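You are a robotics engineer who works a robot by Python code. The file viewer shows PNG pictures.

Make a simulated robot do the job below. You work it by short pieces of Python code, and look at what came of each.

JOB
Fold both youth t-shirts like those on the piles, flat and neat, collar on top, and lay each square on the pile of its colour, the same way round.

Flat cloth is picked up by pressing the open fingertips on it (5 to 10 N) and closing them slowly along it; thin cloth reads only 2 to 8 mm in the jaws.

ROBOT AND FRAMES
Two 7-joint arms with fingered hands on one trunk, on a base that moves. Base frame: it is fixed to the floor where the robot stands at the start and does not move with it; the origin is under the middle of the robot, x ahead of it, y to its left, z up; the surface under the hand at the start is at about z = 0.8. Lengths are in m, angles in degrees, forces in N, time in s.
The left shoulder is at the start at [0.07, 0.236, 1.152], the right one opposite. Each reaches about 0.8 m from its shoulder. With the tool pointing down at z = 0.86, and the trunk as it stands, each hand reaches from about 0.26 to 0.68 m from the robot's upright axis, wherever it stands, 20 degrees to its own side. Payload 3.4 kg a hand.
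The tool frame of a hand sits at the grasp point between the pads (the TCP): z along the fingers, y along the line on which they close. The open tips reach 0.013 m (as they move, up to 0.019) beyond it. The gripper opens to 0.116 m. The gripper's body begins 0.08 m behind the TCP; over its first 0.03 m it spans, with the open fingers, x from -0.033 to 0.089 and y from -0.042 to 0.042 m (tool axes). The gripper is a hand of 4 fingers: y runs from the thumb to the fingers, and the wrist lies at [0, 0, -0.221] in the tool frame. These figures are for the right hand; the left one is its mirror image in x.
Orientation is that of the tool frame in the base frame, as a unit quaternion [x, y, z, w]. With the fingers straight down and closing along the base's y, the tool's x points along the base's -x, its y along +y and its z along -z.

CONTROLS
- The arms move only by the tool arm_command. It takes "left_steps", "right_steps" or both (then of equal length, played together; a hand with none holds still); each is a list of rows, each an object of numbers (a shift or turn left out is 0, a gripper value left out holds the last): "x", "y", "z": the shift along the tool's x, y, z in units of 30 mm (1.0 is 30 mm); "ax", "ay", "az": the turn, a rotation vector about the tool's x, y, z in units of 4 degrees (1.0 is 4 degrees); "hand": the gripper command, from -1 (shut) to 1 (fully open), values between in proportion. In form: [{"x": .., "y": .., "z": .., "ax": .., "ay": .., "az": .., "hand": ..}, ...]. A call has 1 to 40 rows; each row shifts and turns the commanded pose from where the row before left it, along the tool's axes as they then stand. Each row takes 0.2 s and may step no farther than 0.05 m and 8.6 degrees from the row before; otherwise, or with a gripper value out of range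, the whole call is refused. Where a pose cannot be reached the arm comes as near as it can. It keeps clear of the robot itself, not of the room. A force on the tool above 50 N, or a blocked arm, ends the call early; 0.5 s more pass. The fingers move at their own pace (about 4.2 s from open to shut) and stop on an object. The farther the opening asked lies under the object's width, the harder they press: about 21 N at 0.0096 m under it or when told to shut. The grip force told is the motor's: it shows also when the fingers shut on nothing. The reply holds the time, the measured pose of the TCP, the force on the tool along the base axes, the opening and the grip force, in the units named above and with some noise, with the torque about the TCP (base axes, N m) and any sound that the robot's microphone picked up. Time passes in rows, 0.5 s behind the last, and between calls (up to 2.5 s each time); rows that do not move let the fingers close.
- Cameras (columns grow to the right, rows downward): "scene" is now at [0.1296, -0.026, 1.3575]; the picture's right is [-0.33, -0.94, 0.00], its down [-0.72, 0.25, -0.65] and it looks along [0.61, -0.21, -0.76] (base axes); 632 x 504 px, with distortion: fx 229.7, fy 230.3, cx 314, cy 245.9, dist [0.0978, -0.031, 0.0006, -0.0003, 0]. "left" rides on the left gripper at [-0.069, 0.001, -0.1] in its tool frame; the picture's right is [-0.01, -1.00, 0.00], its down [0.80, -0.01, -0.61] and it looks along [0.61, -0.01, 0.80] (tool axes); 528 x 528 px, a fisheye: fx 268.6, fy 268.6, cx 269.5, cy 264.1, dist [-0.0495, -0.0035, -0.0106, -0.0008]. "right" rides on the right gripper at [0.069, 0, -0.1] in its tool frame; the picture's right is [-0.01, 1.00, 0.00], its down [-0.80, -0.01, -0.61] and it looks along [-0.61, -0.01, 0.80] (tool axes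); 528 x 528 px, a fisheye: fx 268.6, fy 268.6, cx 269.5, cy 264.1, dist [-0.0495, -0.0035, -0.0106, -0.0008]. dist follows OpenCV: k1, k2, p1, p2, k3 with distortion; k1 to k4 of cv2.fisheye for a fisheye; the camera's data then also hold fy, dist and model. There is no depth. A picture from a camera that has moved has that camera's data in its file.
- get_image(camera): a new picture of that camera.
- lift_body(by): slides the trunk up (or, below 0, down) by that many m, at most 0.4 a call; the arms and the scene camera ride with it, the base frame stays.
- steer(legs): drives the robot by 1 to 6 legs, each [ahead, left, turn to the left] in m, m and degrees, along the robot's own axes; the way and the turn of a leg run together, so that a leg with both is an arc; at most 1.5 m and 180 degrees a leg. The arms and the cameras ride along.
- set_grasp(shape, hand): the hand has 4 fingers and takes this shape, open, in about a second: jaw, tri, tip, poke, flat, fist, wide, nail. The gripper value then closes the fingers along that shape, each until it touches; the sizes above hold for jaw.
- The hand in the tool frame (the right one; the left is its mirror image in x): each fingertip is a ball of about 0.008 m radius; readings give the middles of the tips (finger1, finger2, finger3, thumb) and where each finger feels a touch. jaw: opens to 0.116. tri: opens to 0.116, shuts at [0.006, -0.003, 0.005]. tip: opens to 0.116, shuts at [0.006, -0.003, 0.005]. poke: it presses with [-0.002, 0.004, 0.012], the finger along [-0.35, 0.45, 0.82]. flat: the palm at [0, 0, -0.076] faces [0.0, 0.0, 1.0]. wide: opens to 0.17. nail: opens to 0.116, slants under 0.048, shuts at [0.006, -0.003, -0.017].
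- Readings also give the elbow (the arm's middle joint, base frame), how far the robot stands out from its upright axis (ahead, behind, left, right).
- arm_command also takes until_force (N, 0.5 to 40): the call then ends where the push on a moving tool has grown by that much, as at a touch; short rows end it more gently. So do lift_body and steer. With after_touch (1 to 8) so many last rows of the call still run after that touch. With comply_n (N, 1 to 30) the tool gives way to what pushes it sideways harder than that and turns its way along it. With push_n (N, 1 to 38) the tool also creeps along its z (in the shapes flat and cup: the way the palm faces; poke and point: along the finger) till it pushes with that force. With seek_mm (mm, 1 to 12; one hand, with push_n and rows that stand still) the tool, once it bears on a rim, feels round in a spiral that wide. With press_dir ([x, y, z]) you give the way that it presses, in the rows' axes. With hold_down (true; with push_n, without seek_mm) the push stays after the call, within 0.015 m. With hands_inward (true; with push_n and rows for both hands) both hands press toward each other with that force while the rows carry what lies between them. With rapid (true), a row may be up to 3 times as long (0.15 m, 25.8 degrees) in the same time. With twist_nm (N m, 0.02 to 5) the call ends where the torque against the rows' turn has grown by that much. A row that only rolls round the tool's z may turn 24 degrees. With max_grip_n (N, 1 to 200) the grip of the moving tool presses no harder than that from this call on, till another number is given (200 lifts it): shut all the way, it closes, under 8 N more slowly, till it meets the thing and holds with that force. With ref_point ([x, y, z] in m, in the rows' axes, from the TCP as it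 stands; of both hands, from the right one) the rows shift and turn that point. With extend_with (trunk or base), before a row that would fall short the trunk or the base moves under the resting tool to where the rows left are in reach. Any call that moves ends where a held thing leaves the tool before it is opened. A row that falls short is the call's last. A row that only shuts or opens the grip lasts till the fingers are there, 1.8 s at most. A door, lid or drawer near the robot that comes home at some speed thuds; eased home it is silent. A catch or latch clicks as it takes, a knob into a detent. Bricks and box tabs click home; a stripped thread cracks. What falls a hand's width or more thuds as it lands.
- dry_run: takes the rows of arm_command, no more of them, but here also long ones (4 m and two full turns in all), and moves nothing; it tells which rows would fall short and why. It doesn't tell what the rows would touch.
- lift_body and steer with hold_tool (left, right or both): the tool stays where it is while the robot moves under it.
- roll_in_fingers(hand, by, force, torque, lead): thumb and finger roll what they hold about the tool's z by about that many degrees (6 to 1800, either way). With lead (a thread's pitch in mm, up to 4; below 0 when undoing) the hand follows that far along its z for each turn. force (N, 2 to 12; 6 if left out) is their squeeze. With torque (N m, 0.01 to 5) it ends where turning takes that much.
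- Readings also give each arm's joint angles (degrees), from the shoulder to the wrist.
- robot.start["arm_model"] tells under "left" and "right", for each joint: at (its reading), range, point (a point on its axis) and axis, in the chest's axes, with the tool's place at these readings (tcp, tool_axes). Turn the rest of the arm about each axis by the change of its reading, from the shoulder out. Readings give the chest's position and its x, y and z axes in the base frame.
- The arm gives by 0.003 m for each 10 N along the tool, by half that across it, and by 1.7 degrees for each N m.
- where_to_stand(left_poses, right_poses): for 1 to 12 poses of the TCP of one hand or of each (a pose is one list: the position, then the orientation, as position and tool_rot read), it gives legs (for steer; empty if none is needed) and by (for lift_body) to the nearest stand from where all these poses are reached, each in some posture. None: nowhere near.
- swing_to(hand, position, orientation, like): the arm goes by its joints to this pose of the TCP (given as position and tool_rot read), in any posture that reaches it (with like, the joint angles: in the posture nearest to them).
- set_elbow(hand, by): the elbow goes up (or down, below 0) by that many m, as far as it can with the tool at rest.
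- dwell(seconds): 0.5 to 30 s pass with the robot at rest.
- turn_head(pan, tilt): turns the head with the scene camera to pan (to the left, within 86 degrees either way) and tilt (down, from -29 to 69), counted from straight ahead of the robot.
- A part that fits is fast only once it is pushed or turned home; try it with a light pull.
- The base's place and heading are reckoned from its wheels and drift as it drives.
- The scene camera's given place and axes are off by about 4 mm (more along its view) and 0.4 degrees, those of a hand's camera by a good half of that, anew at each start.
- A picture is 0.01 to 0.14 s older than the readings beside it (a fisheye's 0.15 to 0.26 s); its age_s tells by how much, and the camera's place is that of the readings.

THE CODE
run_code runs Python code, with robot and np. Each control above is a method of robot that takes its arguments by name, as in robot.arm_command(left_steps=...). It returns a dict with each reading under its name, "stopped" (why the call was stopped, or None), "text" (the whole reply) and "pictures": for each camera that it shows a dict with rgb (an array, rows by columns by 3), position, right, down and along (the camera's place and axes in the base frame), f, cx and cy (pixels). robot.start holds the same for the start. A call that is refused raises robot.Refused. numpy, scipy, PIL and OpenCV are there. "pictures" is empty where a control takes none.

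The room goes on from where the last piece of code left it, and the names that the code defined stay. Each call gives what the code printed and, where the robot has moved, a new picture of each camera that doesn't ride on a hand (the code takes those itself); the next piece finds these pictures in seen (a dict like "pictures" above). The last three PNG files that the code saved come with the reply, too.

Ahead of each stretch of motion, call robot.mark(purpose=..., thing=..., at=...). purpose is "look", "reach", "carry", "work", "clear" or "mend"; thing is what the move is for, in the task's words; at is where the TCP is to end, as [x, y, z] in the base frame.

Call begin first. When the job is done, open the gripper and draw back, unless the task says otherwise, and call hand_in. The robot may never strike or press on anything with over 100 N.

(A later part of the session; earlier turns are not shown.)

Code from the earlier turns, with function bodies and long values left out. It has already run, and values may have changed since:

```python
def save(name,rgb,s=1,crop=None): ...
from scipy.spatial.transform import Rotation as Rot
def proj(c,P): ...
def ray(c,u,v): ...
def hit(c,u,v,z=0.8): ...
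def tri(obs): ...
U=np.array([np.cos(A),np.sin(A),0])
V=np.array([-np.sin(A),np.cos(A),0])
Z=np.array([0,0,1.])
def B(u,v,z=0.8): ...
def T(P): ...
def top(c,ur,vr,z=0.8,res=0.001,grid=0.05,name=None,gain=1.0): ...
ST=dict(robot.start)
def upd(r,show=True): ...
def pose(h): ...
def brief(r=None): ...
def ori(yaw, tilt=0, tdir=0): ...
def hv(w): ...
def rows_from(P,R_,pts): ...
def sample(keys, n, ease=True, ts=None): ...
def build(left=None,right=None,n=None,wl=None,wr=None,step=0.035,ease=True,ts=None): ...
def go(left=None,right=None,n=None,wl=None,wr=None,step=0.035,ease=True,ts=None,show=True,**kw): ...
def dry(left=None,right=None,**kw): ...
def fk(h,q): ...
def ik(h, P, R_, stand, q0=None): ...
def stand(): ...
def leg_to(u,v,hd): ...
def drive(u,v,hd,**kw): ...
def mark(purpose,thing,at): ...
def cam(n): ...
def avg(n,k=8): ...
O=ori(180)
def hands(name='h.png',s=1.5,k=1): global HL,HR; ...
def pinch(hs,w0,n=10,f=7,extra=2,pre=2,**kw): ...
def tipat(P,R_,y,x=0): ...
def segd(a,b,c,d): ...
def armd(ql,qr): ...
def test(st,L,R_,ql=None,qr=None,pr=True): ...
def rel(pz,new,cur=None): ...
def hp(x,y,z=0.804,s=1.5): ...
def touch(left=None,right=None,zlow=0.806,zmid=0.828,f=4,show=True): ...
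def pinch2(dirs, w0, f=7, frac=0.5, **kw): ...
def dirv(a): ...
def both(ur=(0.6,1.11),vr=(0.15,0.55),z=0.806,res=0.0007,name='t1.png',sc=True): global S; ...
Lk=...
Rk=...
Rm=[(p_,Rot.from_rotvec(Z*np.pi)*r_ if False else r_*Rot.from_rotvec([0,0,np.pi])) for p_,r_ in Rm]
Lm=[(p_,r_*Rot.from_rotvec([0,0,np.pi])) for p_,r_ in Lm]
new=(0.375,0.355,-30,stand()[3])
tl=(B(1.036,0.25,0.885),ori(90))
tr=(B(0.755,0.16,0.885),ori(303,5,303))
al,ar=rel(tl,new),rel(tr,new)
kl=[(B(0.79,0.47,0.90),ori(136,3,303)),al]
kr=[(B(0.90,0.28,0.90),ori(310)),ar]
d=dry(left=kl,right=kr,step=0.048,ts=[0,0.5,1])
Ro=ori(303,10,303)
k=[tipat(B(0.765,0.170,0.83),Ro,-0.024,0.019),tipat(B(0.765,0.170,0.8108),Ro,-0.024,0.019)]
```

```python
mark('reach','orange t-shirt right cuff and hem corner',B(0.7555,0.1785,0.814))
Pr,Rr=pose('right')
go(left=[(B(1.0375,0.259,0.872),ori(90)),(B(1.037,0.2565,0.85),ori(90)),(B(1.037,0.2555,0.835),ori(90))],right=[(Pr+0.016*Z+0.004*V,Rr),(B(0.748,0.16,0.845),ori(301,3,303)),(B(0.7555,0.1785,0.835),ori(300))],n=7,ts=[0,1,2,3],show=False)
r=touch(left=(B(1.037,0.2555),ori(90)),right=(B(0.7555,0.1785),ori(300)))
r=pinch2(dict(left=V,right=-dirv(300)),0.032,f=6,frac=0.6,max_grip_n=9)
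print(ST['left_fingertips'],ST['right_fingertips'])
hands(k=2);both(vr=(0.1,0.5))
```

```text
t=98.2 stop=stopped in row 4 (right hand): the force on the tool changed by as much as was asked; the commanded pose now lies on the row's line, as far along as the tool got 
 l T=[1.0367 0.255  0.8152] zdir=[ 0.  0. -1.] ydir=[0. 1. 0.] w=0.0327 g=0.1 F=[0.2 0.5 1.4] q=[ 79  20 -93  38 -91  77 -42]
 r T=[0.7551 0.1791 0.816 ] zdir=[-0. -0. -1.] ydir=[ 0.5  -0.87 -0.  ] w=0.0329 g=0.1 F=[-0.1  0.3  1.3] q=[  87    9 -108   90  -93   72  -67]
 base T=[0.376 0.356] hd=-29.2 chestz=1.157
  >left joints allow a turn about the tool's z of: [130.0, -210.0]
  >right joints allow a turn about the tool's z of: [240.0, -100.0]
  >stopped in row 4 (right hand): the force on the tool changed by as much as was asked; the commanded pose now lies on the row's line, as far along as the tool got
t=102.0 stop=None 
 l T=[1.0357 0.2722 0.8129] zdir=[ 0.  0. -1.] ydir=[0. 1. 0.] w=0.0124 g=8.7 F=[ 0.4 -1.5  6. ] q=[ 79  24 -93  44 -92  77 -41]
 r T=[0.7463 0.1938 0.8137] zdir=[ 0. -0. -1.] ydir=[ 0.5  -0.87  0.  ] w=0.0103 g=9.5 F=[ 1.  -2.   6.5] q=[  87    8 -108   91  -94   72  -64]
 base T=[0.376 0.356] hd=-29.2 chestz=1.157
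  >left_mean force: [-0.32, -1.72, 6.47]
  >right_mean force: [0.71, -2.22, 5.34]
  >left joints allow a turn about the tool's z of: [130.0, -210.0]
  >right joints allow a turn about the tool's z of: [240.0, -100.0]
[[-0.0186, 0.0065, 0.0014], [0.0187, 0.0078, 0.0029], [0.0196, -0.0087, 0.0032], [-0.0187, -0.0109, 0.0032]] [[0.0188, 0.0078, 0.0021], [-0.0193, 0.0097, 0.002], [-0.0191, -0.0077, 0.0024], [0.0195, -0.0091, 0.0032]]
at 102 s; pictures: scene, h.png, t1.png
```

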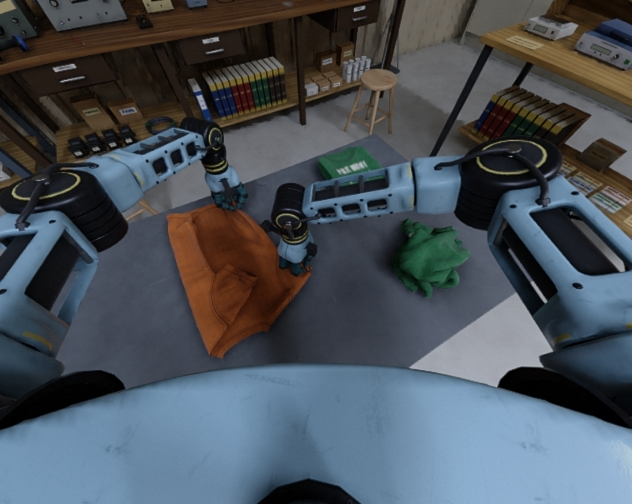

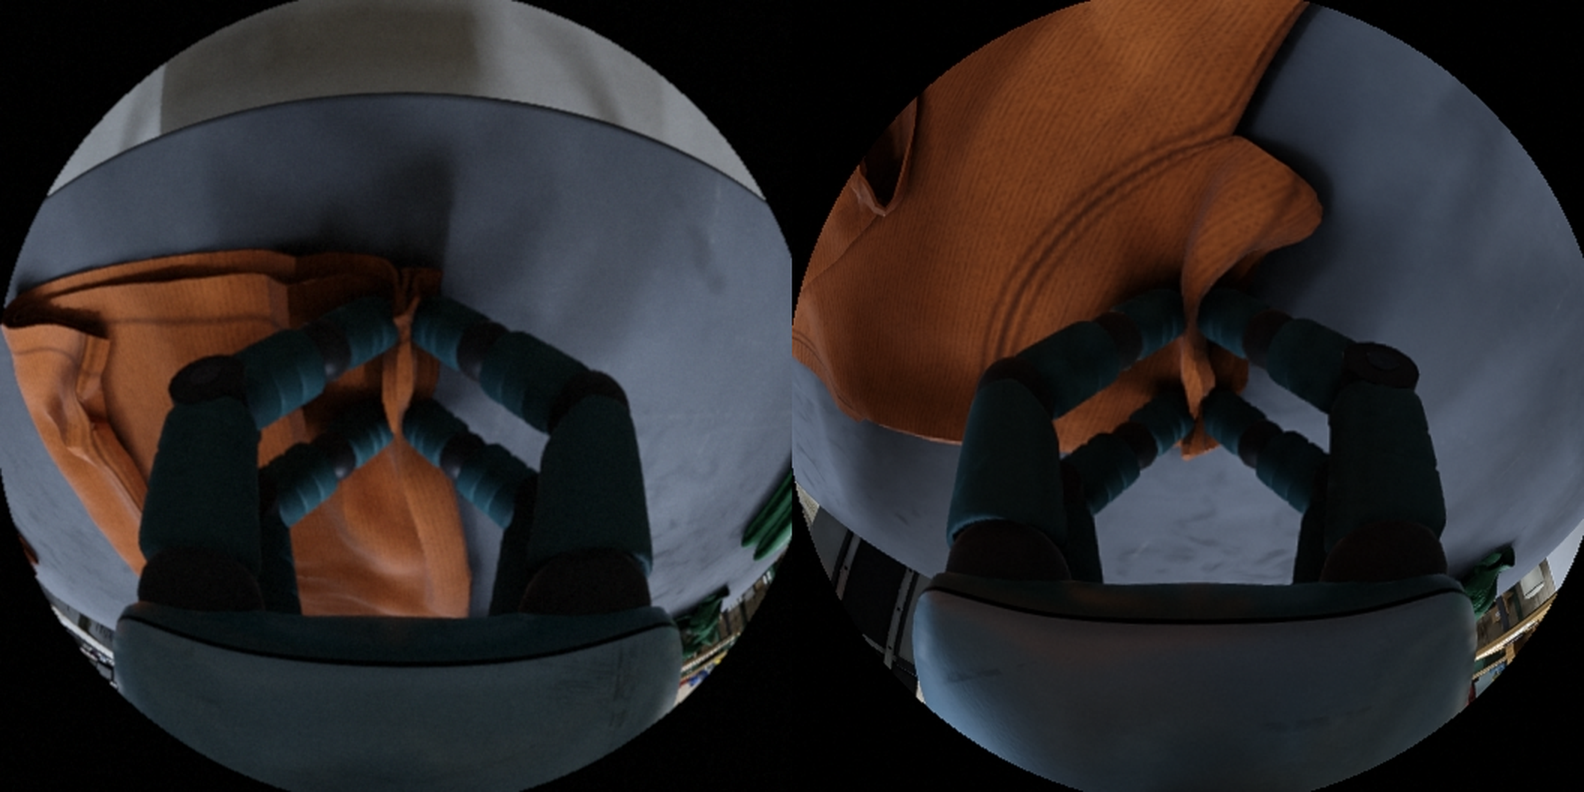

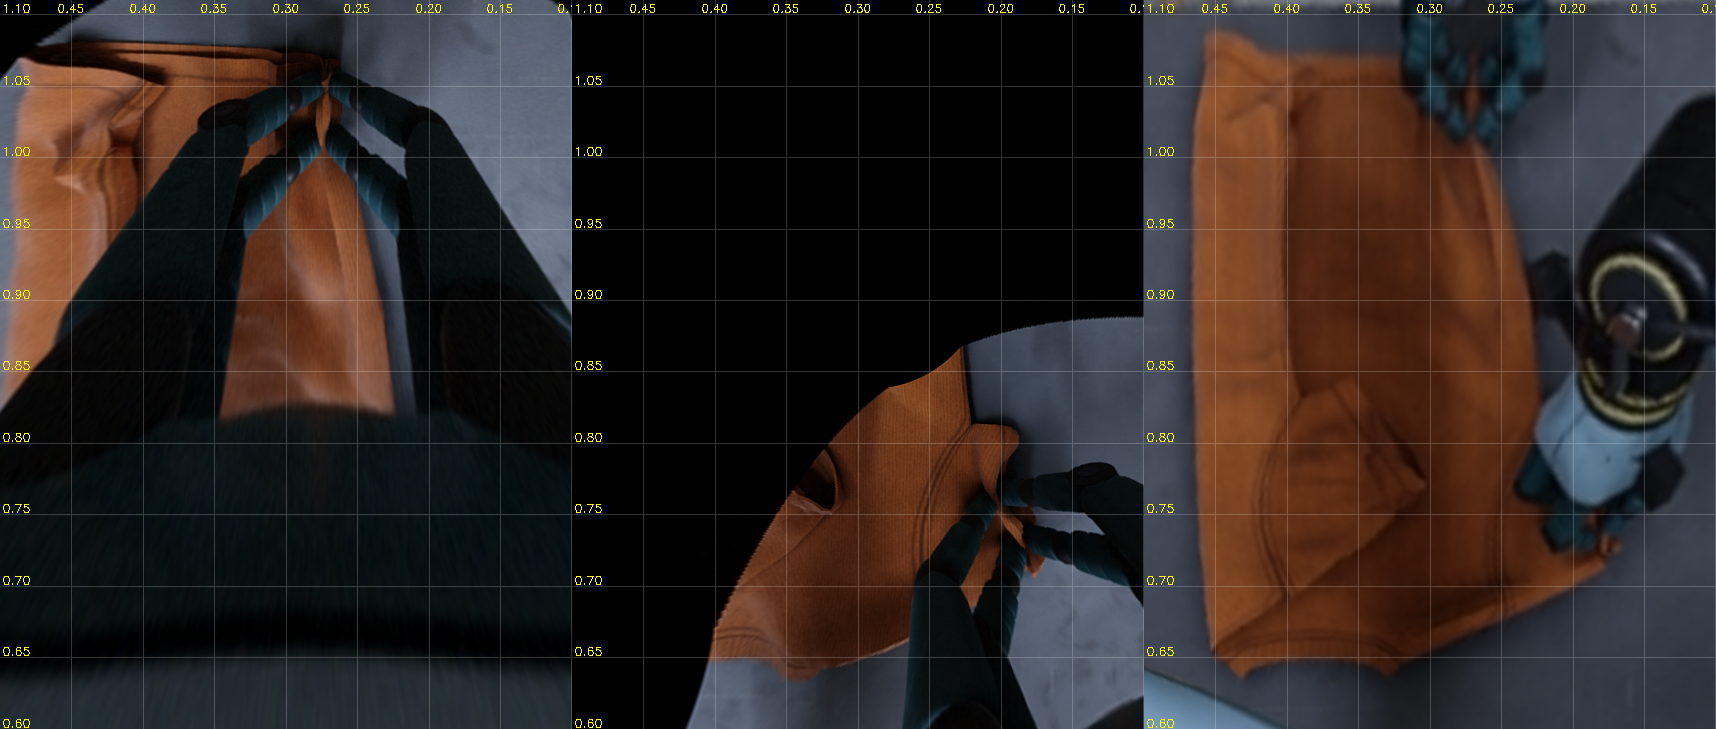

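```python
mark('work','orange t-shirt (fold the right side in)',B(0.743,0.38,0.838))
kl=[(B(1.037,0.279,0.834),ori(90,6,270)),(B(1.037,0.298,0.848),ori(90,20,270)),(B(1.037,0.317,0.843),ori(90,32,270)),(B(1.037,0.310,0.831),ori(90,38,270))]
kr=[(B(0.748,0.219,0.862),ori(290)),(B(0.748,0.292,0.898),ori(272)),(B(0.746,0.355,0.876),ori(252,3,70)),(B(0.743,0.381,0.838),ori(240,6,60))]
ts=[0,1,2,3,4]
d=dry(left=kl,right=kr,n=20,ts=ts)
if 'every row' in d['text']:
    go(left=kl,right=kr,n=20,ts=ts)
    hands(k=2);both(vr=(0.15,0.55))
```

```text
20 rows: every row is in reach
left fingertips at the last pose, as now bent (base frame): [[1.101, -0.061, 0.822], [1.065, -0.048, 0.822], [1.061, -0.061, 0.831], [1.096, -0.075, 0.832]]
right fingertips at the last pose, as now bent (base frame): [[0.834, 0.088, 0.833], [0.809, 0.117, 0.832], [0.822, 0.128, 0.833], [0.847, 0.099, 0.833]]
t=106.7 stop=None 
 l T=[1.0372 0.3113 0.8281] zdir=[ 0.   -0.61 -0.79] ydir=[ 0.    0.79 -0.61] w=0.0105 g=8.6 F=[0.6 0.3 1.3] q=[ 63  54 -76  68 -68  54 -62]
 r T=[0.7432 0.382  0.8351] zdir=[ 0.06  0.09 -0.99] ydir=[-0.5  -0.86 -0.11] w=0.0084 g=8.5 F=[ 0.2 -0.2  1.1] q=[  85  -19 -105   78  -93   70   10]
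 base T=[0.376 0.356] hd=-29.2 chestz=1.157
  >left joints allow a turn about the tool's z of: [110.0, -240.0]
  >right joints allow a turn about the tool's z of: [160.0, -180.0]
at 107 s; pictures: scene, h.png, t1.png
```

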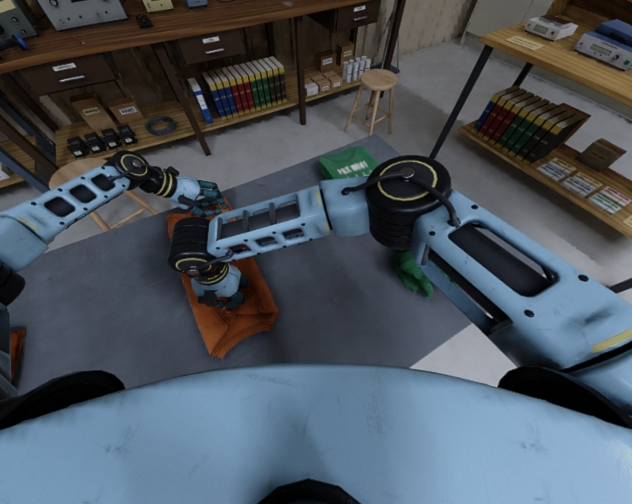

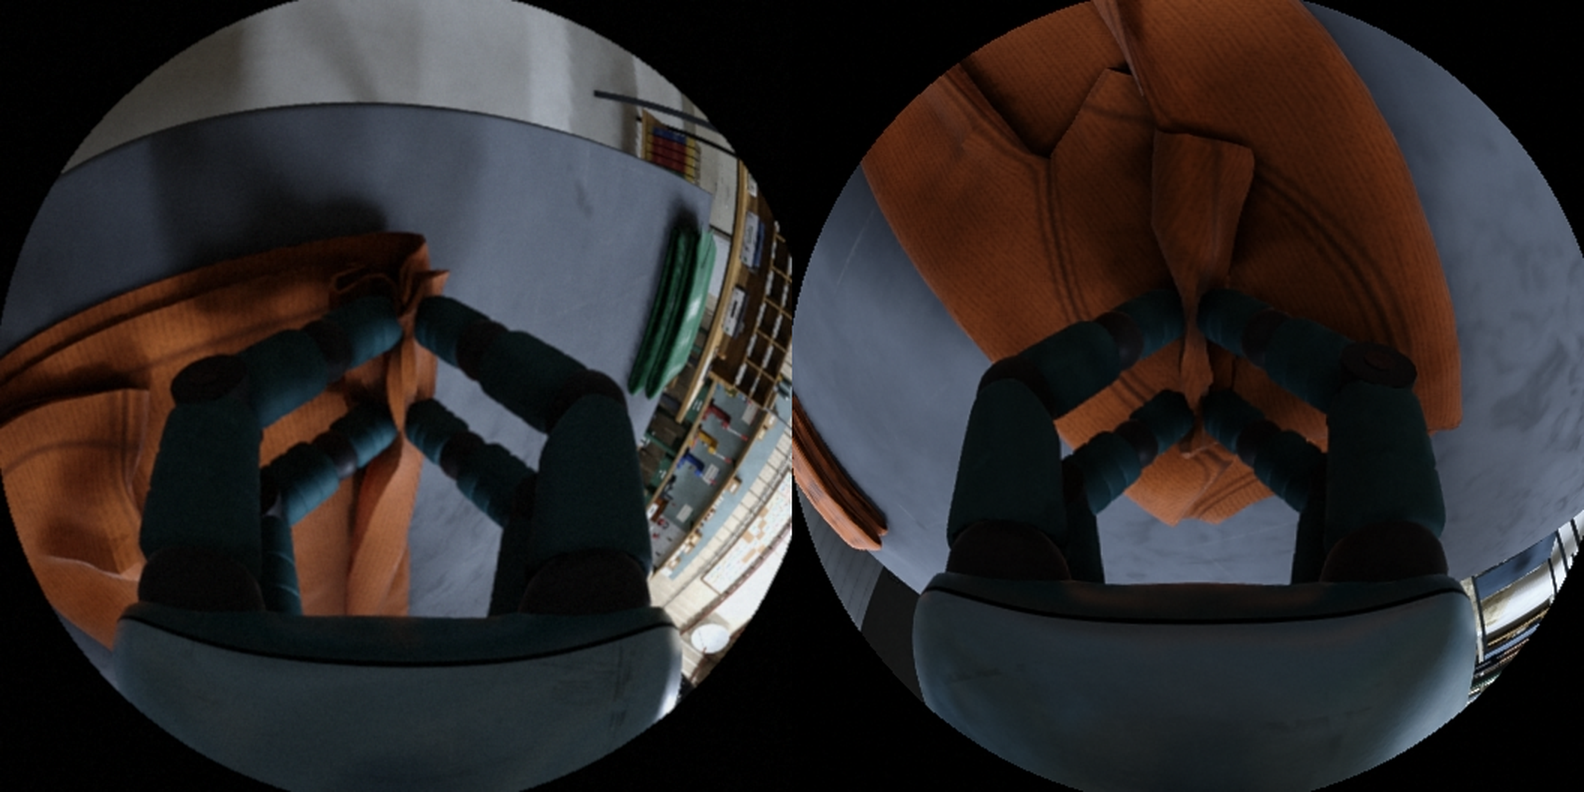

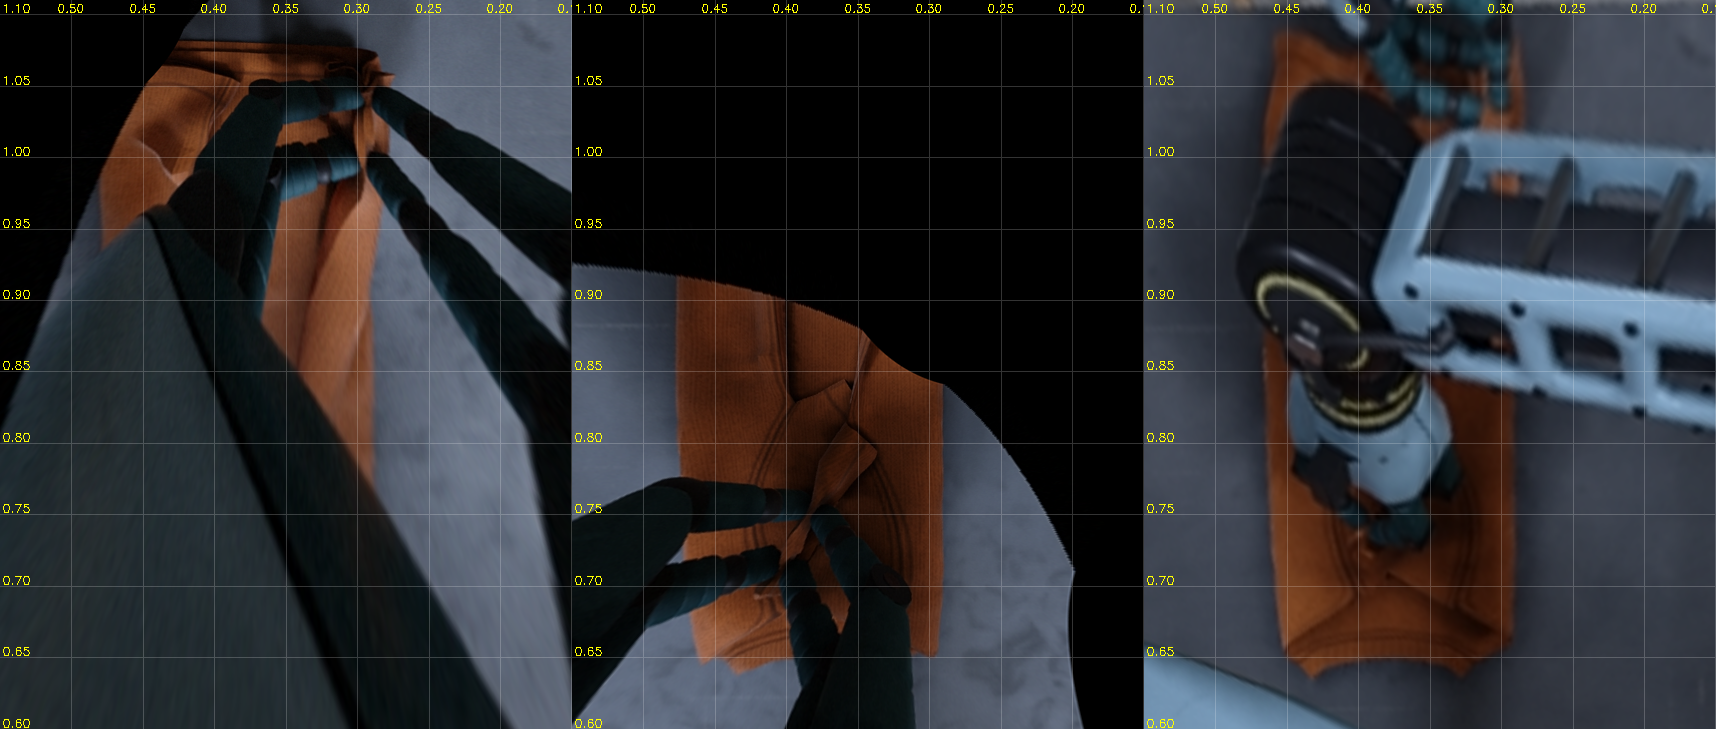

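```python
mark('work','orange t-shirt (set the right fold and let go)',B(0.77,0.43,0.84))
go(left=[(B(1.037,0.330,0.829),ori(90,40,270))],right=[(B(0.744,0.389,0.835),ori(240,6,60))],n=3,show=False)
dr=dirv(60);p0=B(0.744,0.389,0)-0.008*dr
kr=[tipat(p0+0.829*Z,ori(240,9,60),0.023),tipat(p0+0.02*dr+0.828*Z,ori(240,15,60),0.023),tipat(p0+0.045*dr+0.828*Z,ori(240,22,60),0.023)]
kl=[(B(1.037,0.340,0.838),ori(90,40,270)),(B(1.037,0.36,0.848),ori(90,38,270)),(B(1.037,0.385,0.87),ori(90,32,270))]
ts=[0,6,9,13]
d=dry(left=kl,right=kr,n=13,ts=ts,ease=False)
if 'every row' in d['text']:
    go(left=kl,right=kr,n=13,ts=ts,ease=False,wl=0.03,wr=0.03)
    hands(k=2);both(vr=(0.15,0.55))
```

```text
13 rows: every row is in reach
left fingertips at the last pose, as now bent (base frame): [[1.125, 0.008, 0.865], [1.09, 0.023, 0.864], [1.085, 0.009, 0.872], [1.12, -0.006, 0.873]]
right fingertips at the last pose, as now bent (base frame): [[0.882, 0.132, 0.836], [0.857, 0.161, 0.836], [0.869, 0.171, 0.842], [0.894, 0.144, 0.843]]
t=111.6 stop=None 
 l T=[1.0364 0.3847 0.87  ] zdir=[-0.   -0.53 -0.85] ydir=[-0.01  0.85 -0.53] w=0.0305 g=0.0 F=[0.8 0.1 0.6] q=[ 66  65 -75  76 -71  63 -59]
 r T=[0.7718 0.4381 0.841 ] zdir=[ 0.19  0.32 -0.93] ydir=[-0.46 -0.81 -0.38] w=0.0294 g=0.0 F=[-0.7 -0.1 -0.1] q=[  82  -20 -104   77 -100   56   10]
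 base T=[0.376 0.356] hd=-29.2 chestz=1.157
  >left joints allow a turn about the tool's z of: [110.0, -230.0]
  >right joints allow a turn about the tool's z of: [170.0, -180.0]
at 112 s; pictures: scene, h.png, t1.png
```

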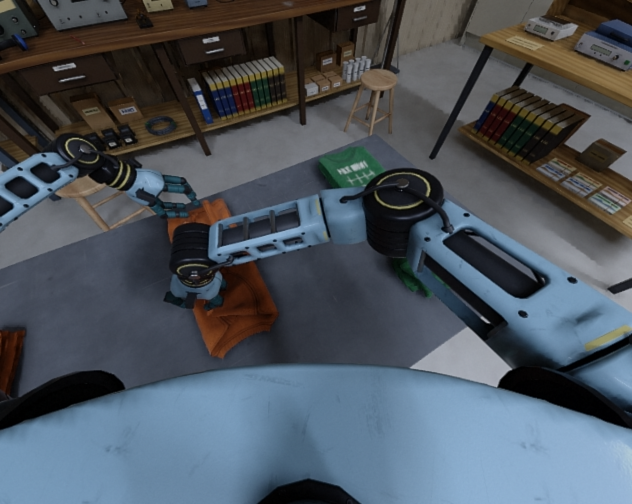

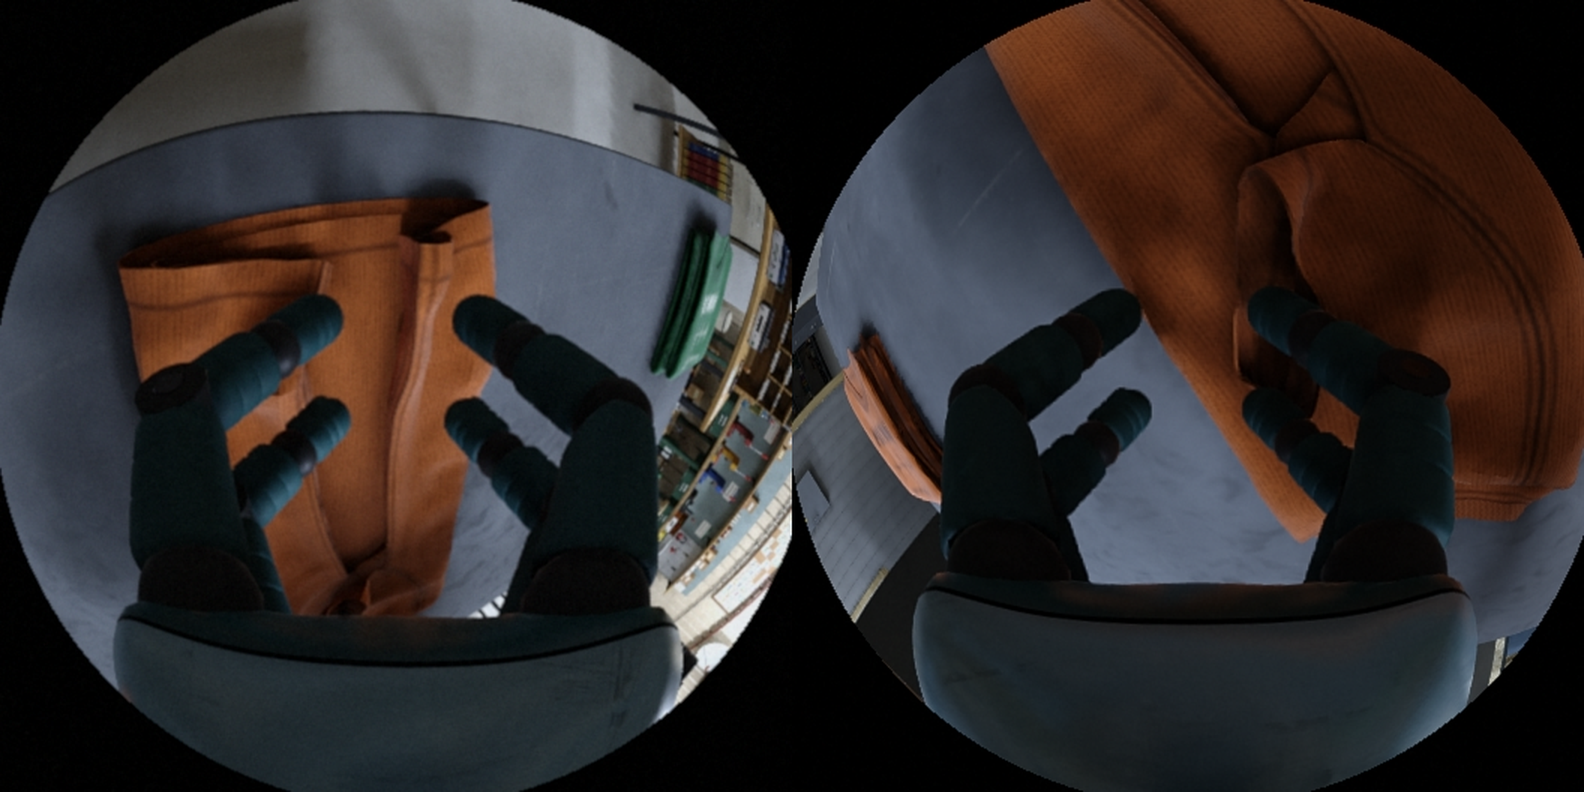

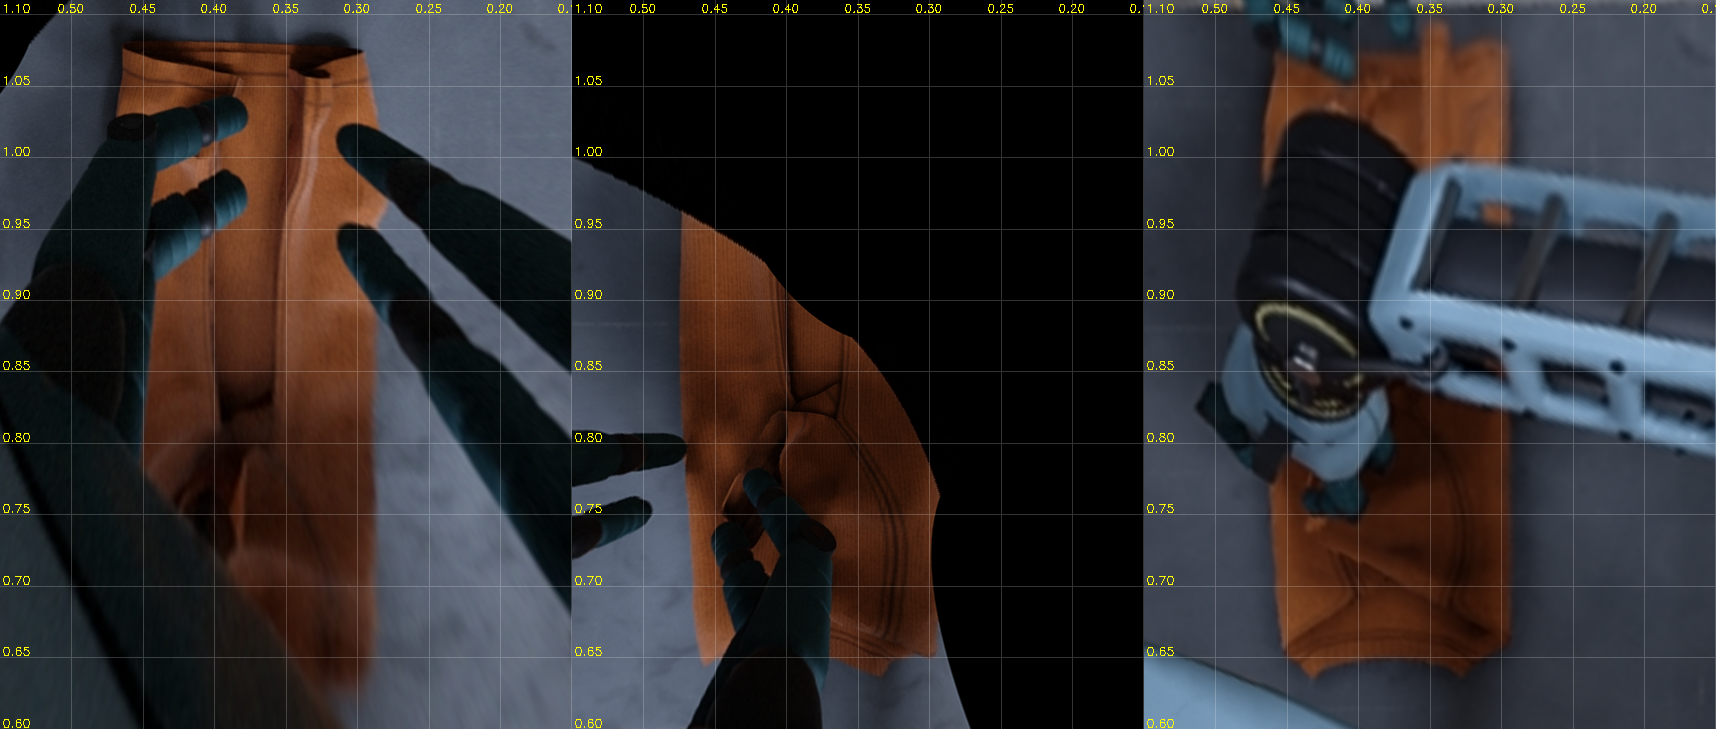

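```python
mark('mend','orange t-shirt right hem corner',B(1.035,0.343,0.824))
Ro=ori(90,4,90);Pr,Rr=pose('right')
kl=[(B(1.035,0.335,0.86),ori(90,0,90)),(B(1.035,0.3235,0.845),Ro),(B(1.035,0.3235,0.8245),Ro)]
kr=[(Pr+0.02*Z+0.005*V,Rr),(B(0.775,0.40,0.89),ori(235,15,60)),(B(0.78,0.36,0.91),ori(230,5,60))]
d=dry(left=kl,right=kr,n=10,ts=[0,5,7,10])
if 'every row' in d['text']:
    go(left=kl,right=kr,n=10,ts=[0,5,7,10],wl=0.013,show=False)
    def spread(h,w0,w1,dv,frac=0.5,n=10):
        rows=[];w=w0;dw=(w1-w0)/n;dv=pose(h)[1].inv().apply(dv)
        for i in range(n):
            w+=dw;d_=dv*dw*frac/0.03;rows+=[dict(x=float(d_[0]),y=float(d_[1]),z=float(d_[2]),hand=hv(w))]
        return rows
    upd(robot.arm_command(left_steps=spread('left',0.013,0.052,V)))
    hands(k=2);both(vr=(0.15,0.55))
```

```text
10 rows: every row is in reach
left fingertips at the last pose, as now bent (base frame): [[1.11, -0.031, 0.821], [1.074, -0.017, 0.822], [1.059, -0.061, 0.818], [1.094, -0.074, 0.818]]
right fingertips at the last pose, as now bent (base frame): [[0.845, 0.047, 0.903], [0.826, 0.08, 0.904], [0.866, 0.102, 0.908], [0.885, 0.071, 0.907]]
t=116.5 stop=None 
 l T=[1.0357 0.3424 0.8243] zdir=[ 0.    0.07 -1.  ] ydir=[-0.    1.    0.07] w=0.0516 g=0.0 F=[ 0.1 -0.4  0.1] q=[ 78  38 -89  59 -98  82 -38]
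 r T=[0.7802 0.3596 0.9105] zdir=[ 0.04  0.08 -1.  ] ydir=[-0.64 -0.76 -0.09] w=0.0294 g=0.0 F=[-0.  -0.5  0.6] q=[ 92 -18 -96  72 -86  79  11]
 base T=[0.376 0.356] hd=-29.2 chestz=1.157
  >left joints allow a turn about the tool's z of: [130.0, -210.0]
at 116 s; pictures: scene, h.png, t1.png
```

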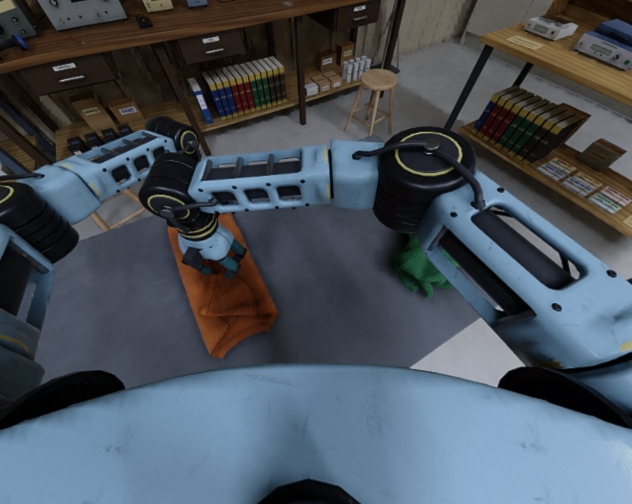

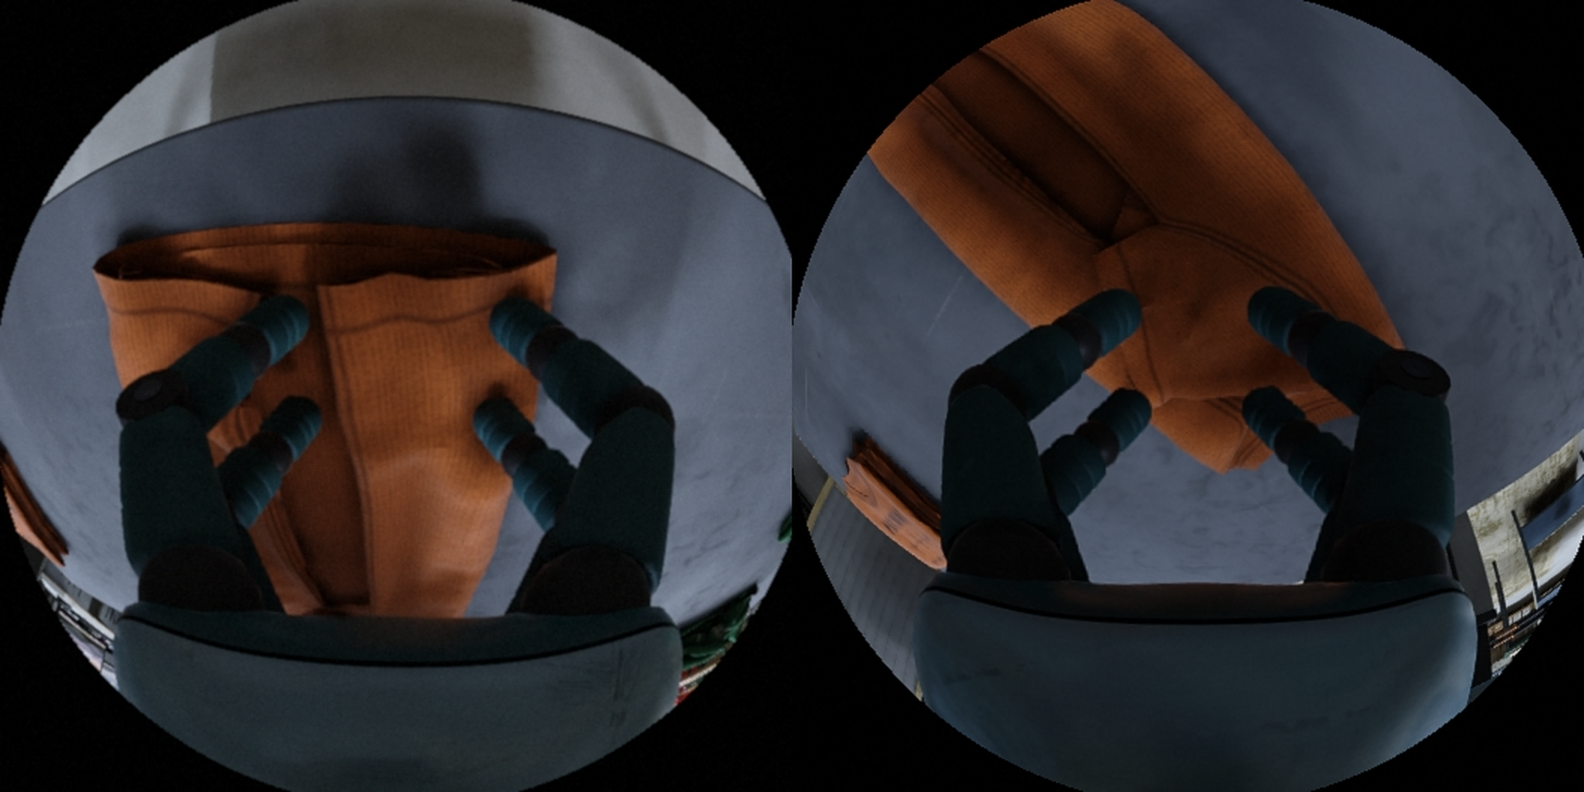

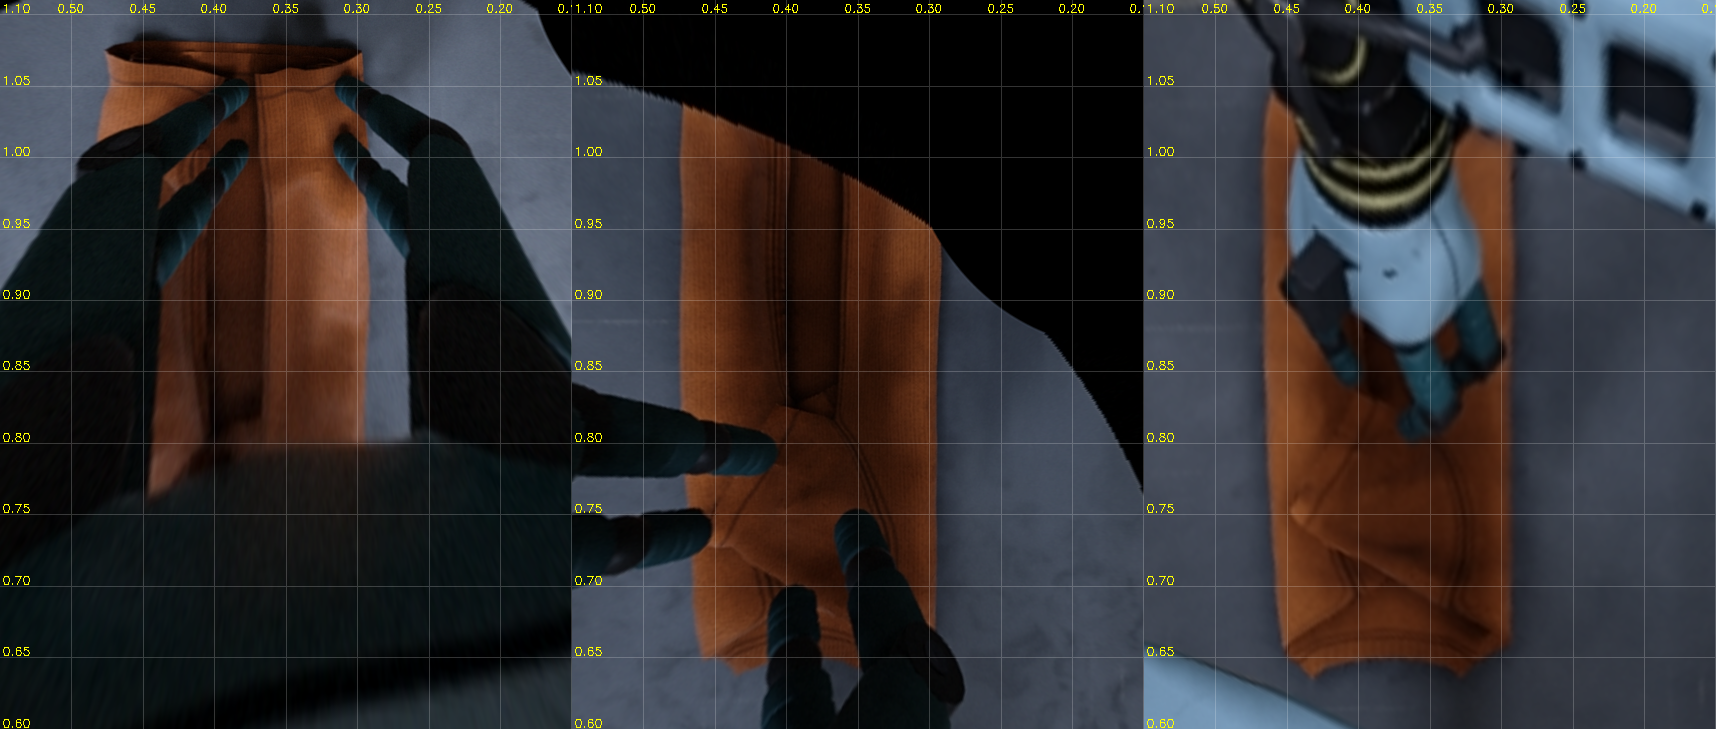

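```python
new=(0.433,0.381,0,1.122)
tl=(B(1.035,0.381+0.062,0.862),ori(180,4));tr=(B(1.035,0.381-0.062,0.862),ori(180,4))
print(test(new,[(B(1.043,0.443,0.814),ori(180)),(B(0.72,0.443,0.835),ori(180)),(B(0.64,0.443,0.835),ori(180,15,180))],[(B(1.043,0.319,0.814),ori(180)),(B(0.72,0.319,0.835),ori(180)),(B(0.64,0.319,0.835),ori(180,15,180))],[90,20,-108,50,-80,70,40],[90,20,-108,50,-80,70,40]))
al,ar=rel(tl,new),rel(tr,new);print(T(al[0]),T(ar[0]))
Pl,Rl=pose('left')
kl=[(Pl+0.04*Z-0.005*U,Rl),al];kr=[(B(0.79,0.25,0.91),ori(210)),ar]
d=dry(left=kl,right=kr,step=0.048,ts=[0,0.3,1])
```

```text
[  84.   -6. -106.   23.  -78.   79.   28.] 0.0 [  84.   -6. -106.   23.  -78.   79.   28.] 0.0 0.124
[ 114.   23. -123.  132.  -88.   58.  102.] 0.0 [ 118.   20. -126.  132.  -85.   54.  101.] 0.0 0.124
[ 109.   24. -121.  135.  -77.   59.   99.] 0.0 [ 112.   22. -123.  135.  -74.   55.   98.] 0.0 0.124
(np.float64(0.0), np.float64(0.124), 23)
[0.9320605  0.11655539 0.8972    ] [0.8715659  0.00831305 0.8972    ]
14 rows: every row is in reach
left fingertips at the last pose, as now bent (base frame): [[0.908, -0.167, 0.889], [0.879, -0.192, 0.889], [0.924, -0.243, 0.894], [0.953, -0.218, 0.894]]
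right fingertips at the last pose, as now bent (base frame): [[0.792, -0.282, 0.89], [0.821, -0.258, 0.89], [0.851, -0.292, 0.894], [0.823, -0.317, 0.894]]
at 116 s; pictures: scene
```

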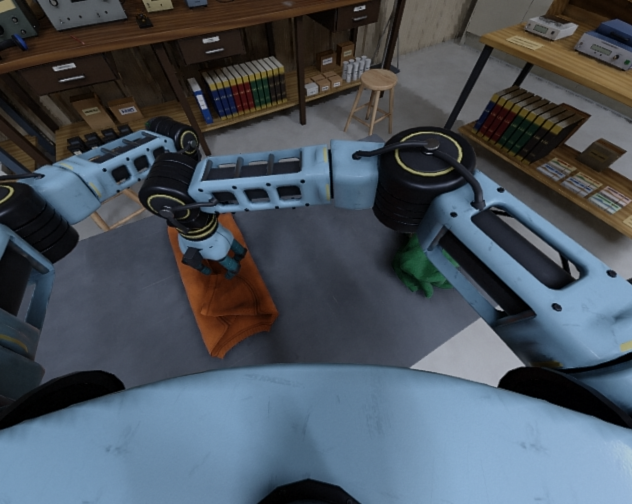

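```python
mark('reach','orange t-shirt hem',B(1.043,0.443,0.815))
go(left=kl,right=kr,step=0.048,ts=[0,0.3,1],wl=0.036,wr=0.036,show=False)
drive(*new[:3]);upd(robot.lift_body(by=float(new[3]-stand()[3])))
hands(k=2);both(vr=(0.2,0.56))
```

```text
t=122.1 stop=None 
 l T=[1.0342 0.4415 0.897 ] zdir=[ 0.07 -0.   -1.  ] ydir=[-1.    0.   -0.07] w=0.0351 g=0.0 F=[ 0.2 -0.2  0. ] q=[ 84  10 -87  54 -99  85  44]
 r T=[1.0347 0.317  0.8967] zdir=[ 0.07 -0.   -1.  ] ydir=[-1.    0.   -0.07] w=0.0346 g=0.2 F=[ 0.4 -0.4  0.4] q=[  91    9 -101   53  -86   79   44]
 base T=[0.43  0.383] hd=0.0 chestz=1.157
t=123.3 stop=None 
 l T=[1.0339 0.4416 0.8622] zdir=[ 0.07 -0.   -1.  ] ydir=[-1.    0.01 -0.07] w=0.0351 g=0.1 F=[-0.   0.1  0.2] q=[  84   10  -86   54 -100   86   44]
 r T=[1.0348 0.3169 0.8619] zdir=[ 0.07  0.   -1.  ] ydir=[-1.    0.   -0.07] w=0.0346 g=0.1 F=[-0.  -0.2  1.1] q=[  91    9 -100   53  -86   79   44]
 base T=[0.43  0.383] hd=0.0 chestz=1.123
at 123 s; pictures: scene, h.png, t1.png
```

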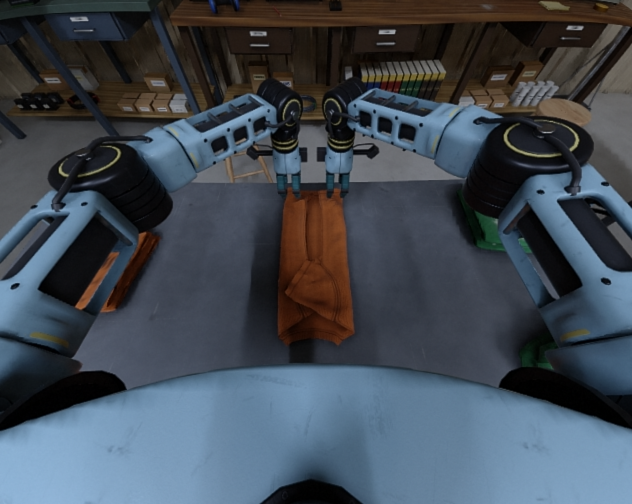

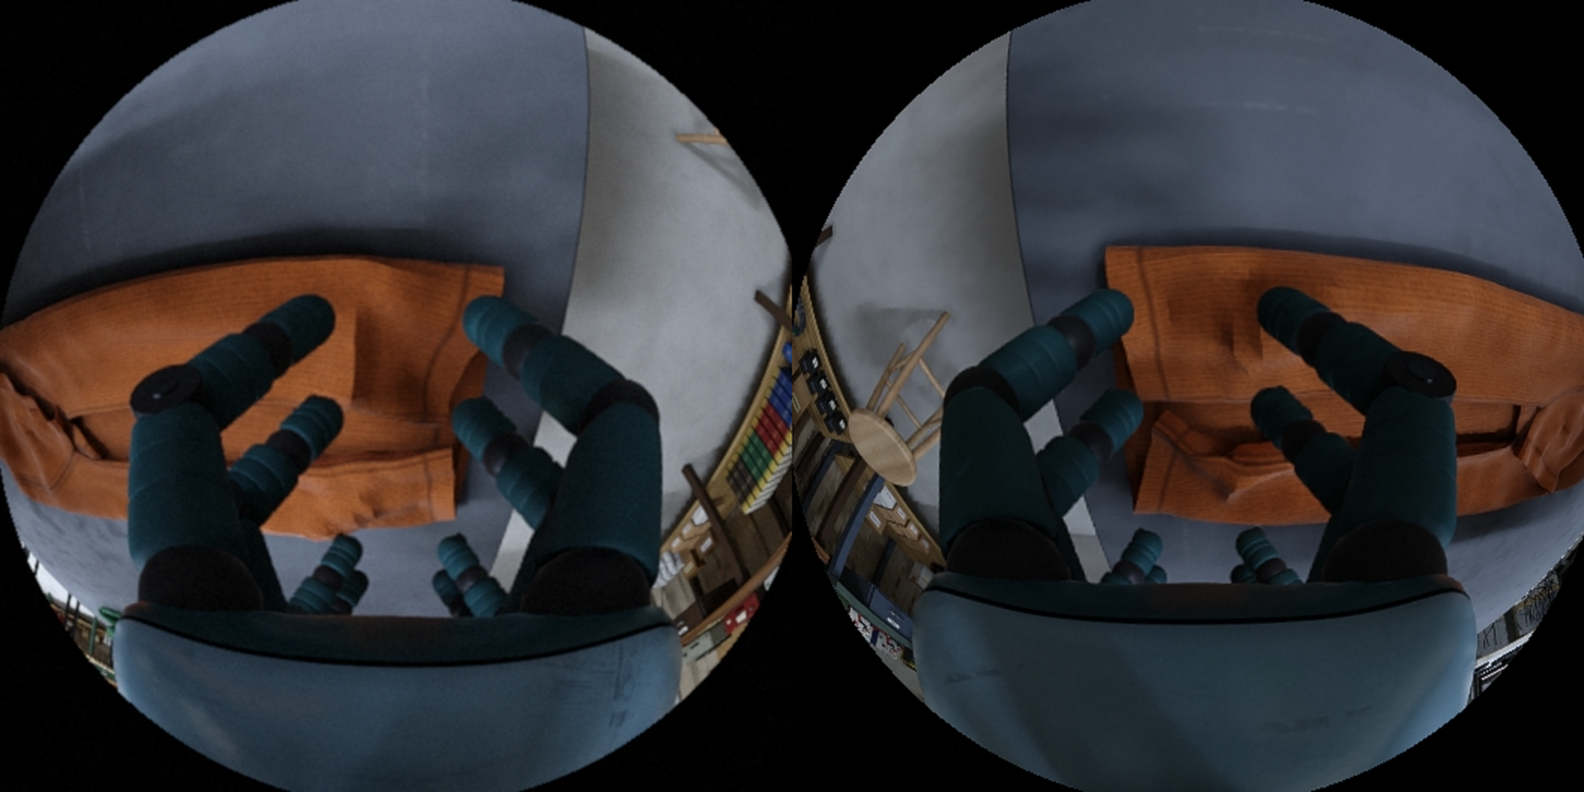

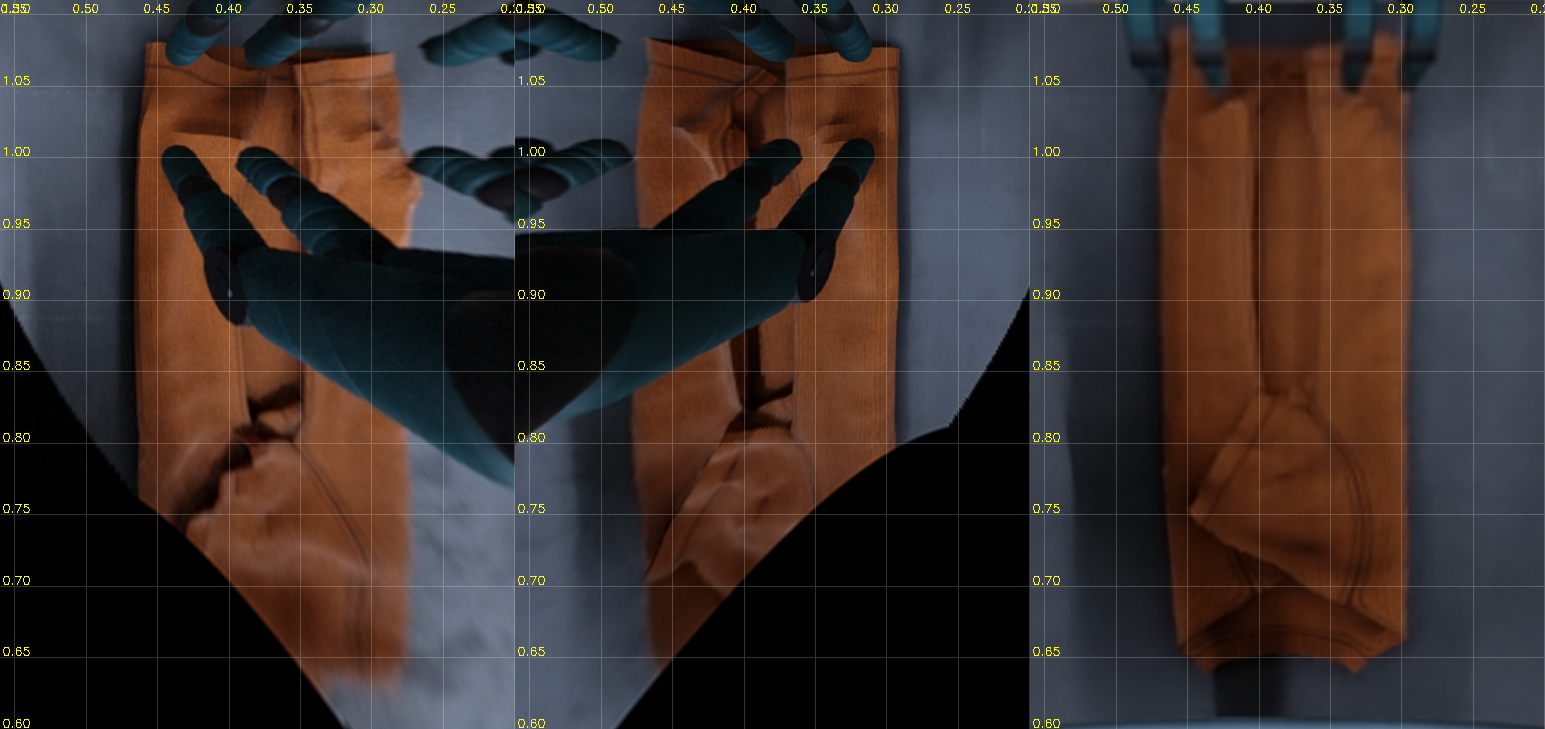

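```python
pl=(B(1.043,0.437),ori(180));pr=(B(1.043,0.319),ori(180))
d=dry(left=[(B(1.043,0.437,0.83),O),(B(1.043,0.437,0.812),O)],right=[(B(1.043,0.319,0.83),O),(B(1.043,0.319,0.812),O)])
if 'every row' in d['text']:
    r=touch(left=pl,right=pr,zmid=0.835)
    r=pinch2(dict(left=-U,right=-U),0.036,f=7,frac=0.6,max_grip_n=10)
    print(ST['left_fingertips'],ST['right_fingertips'])
    hands(k=2);both(vr=(0.2,0.56))
```

```text
2 rows: every row is in reach
left fingertips at the last pose, as now bent (base frame): [[1.111, 0.086, 0.806], [1.099, 0.05, 0.806], [1.147, 0.032, 0.806], [1.16, 0.068, 0.806]]
right fingertips at the last pose, as now bent (base frame): [[1.057, -0.062, 0.807], [1.07, -0.026, 0.807], [1.119, -0.043, 0.807], [1.107, -0.078, 0.807]]
t=126.2 stop=stopped in row 8 (right hand): the force on the tool changed by as much as was asked; the commanded pose now lies on the row's line, as far along as the tool got 
 l T=[1.0434 0.4362 0.8176] zdir=[ 0. -0. -1.] ydir=[-1. -0. -0.] w=0.0354 g=0.1 F=[0.1 0.4 1.2] q=[ 80  -2 -87  31 -98  83  34]
 r T=[1.0429 0.3189 0.8177] zdir=[-0.  0. -1.] ydir=[-1.  0.  0.] w=0.0348 g=0.0 F=[-0.3  0.3  2.2] q=[  85   -1 -100   33  -84   80   34]
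 base T=[0.43  0.383] hd=0.1 chestz=1.123
  >left joints allow a turn about the tool's z of: [200.0, -140.0]
  >right joints allow a turn about the tool's z of: [140.0, -200.0]
  >stopped in row 8 (right hand): the force on the tool changed by as much as was asked; the commanded pose now lies on the row's line, as far along as the tool got
t=130.7 stop=None 
 l T=[1.023  0.4362 0.8145] zdir=[ 0.01 -0.   -1.  ] ydir=[-1.   -0.   -0.01] w=0.0122 g=9.9 F=[ 2.3 -0.   7.9] q=[ 79   6 -87  47 -99  83  42]
 r T=[1.022  0.3196 0.8149] zdir=[ 0.  0. -1.] ydir=[-1.  0. -0.] w=0.0108 g=10.1 F=[ 1.9 -1.   7.1] q=[  86    6 -101   48  -86   78   42]
 base T=[0.43  0.383] hd=0.0 chestz=1.123
  >left_mean force: [2.07, -1.1, 7.67]
  >right_mean force: [1.63, -1.44, 6.93]
  >left joints allow a turn about the tool's z of: [210.0, -130.0]
  >right joints allow a turn about the tool's z of: [130.0, -210.0]
[[-0.0192, 0.0078, 0.002], [0.0183, 0.0085, 0.0022], [0.0196, -0.0121, 0.0034], [-0.0191, -0.01, 0.004]] [[0.0193, 0.0066, 0.0023], [-0.0187, 0.0092, 0.0018], [-0.0192, -0.0109, 0.0031], [0.0187, -0.0103, 0.0024]]
at 131 s; pictures: scene, h.png, t1.png
```

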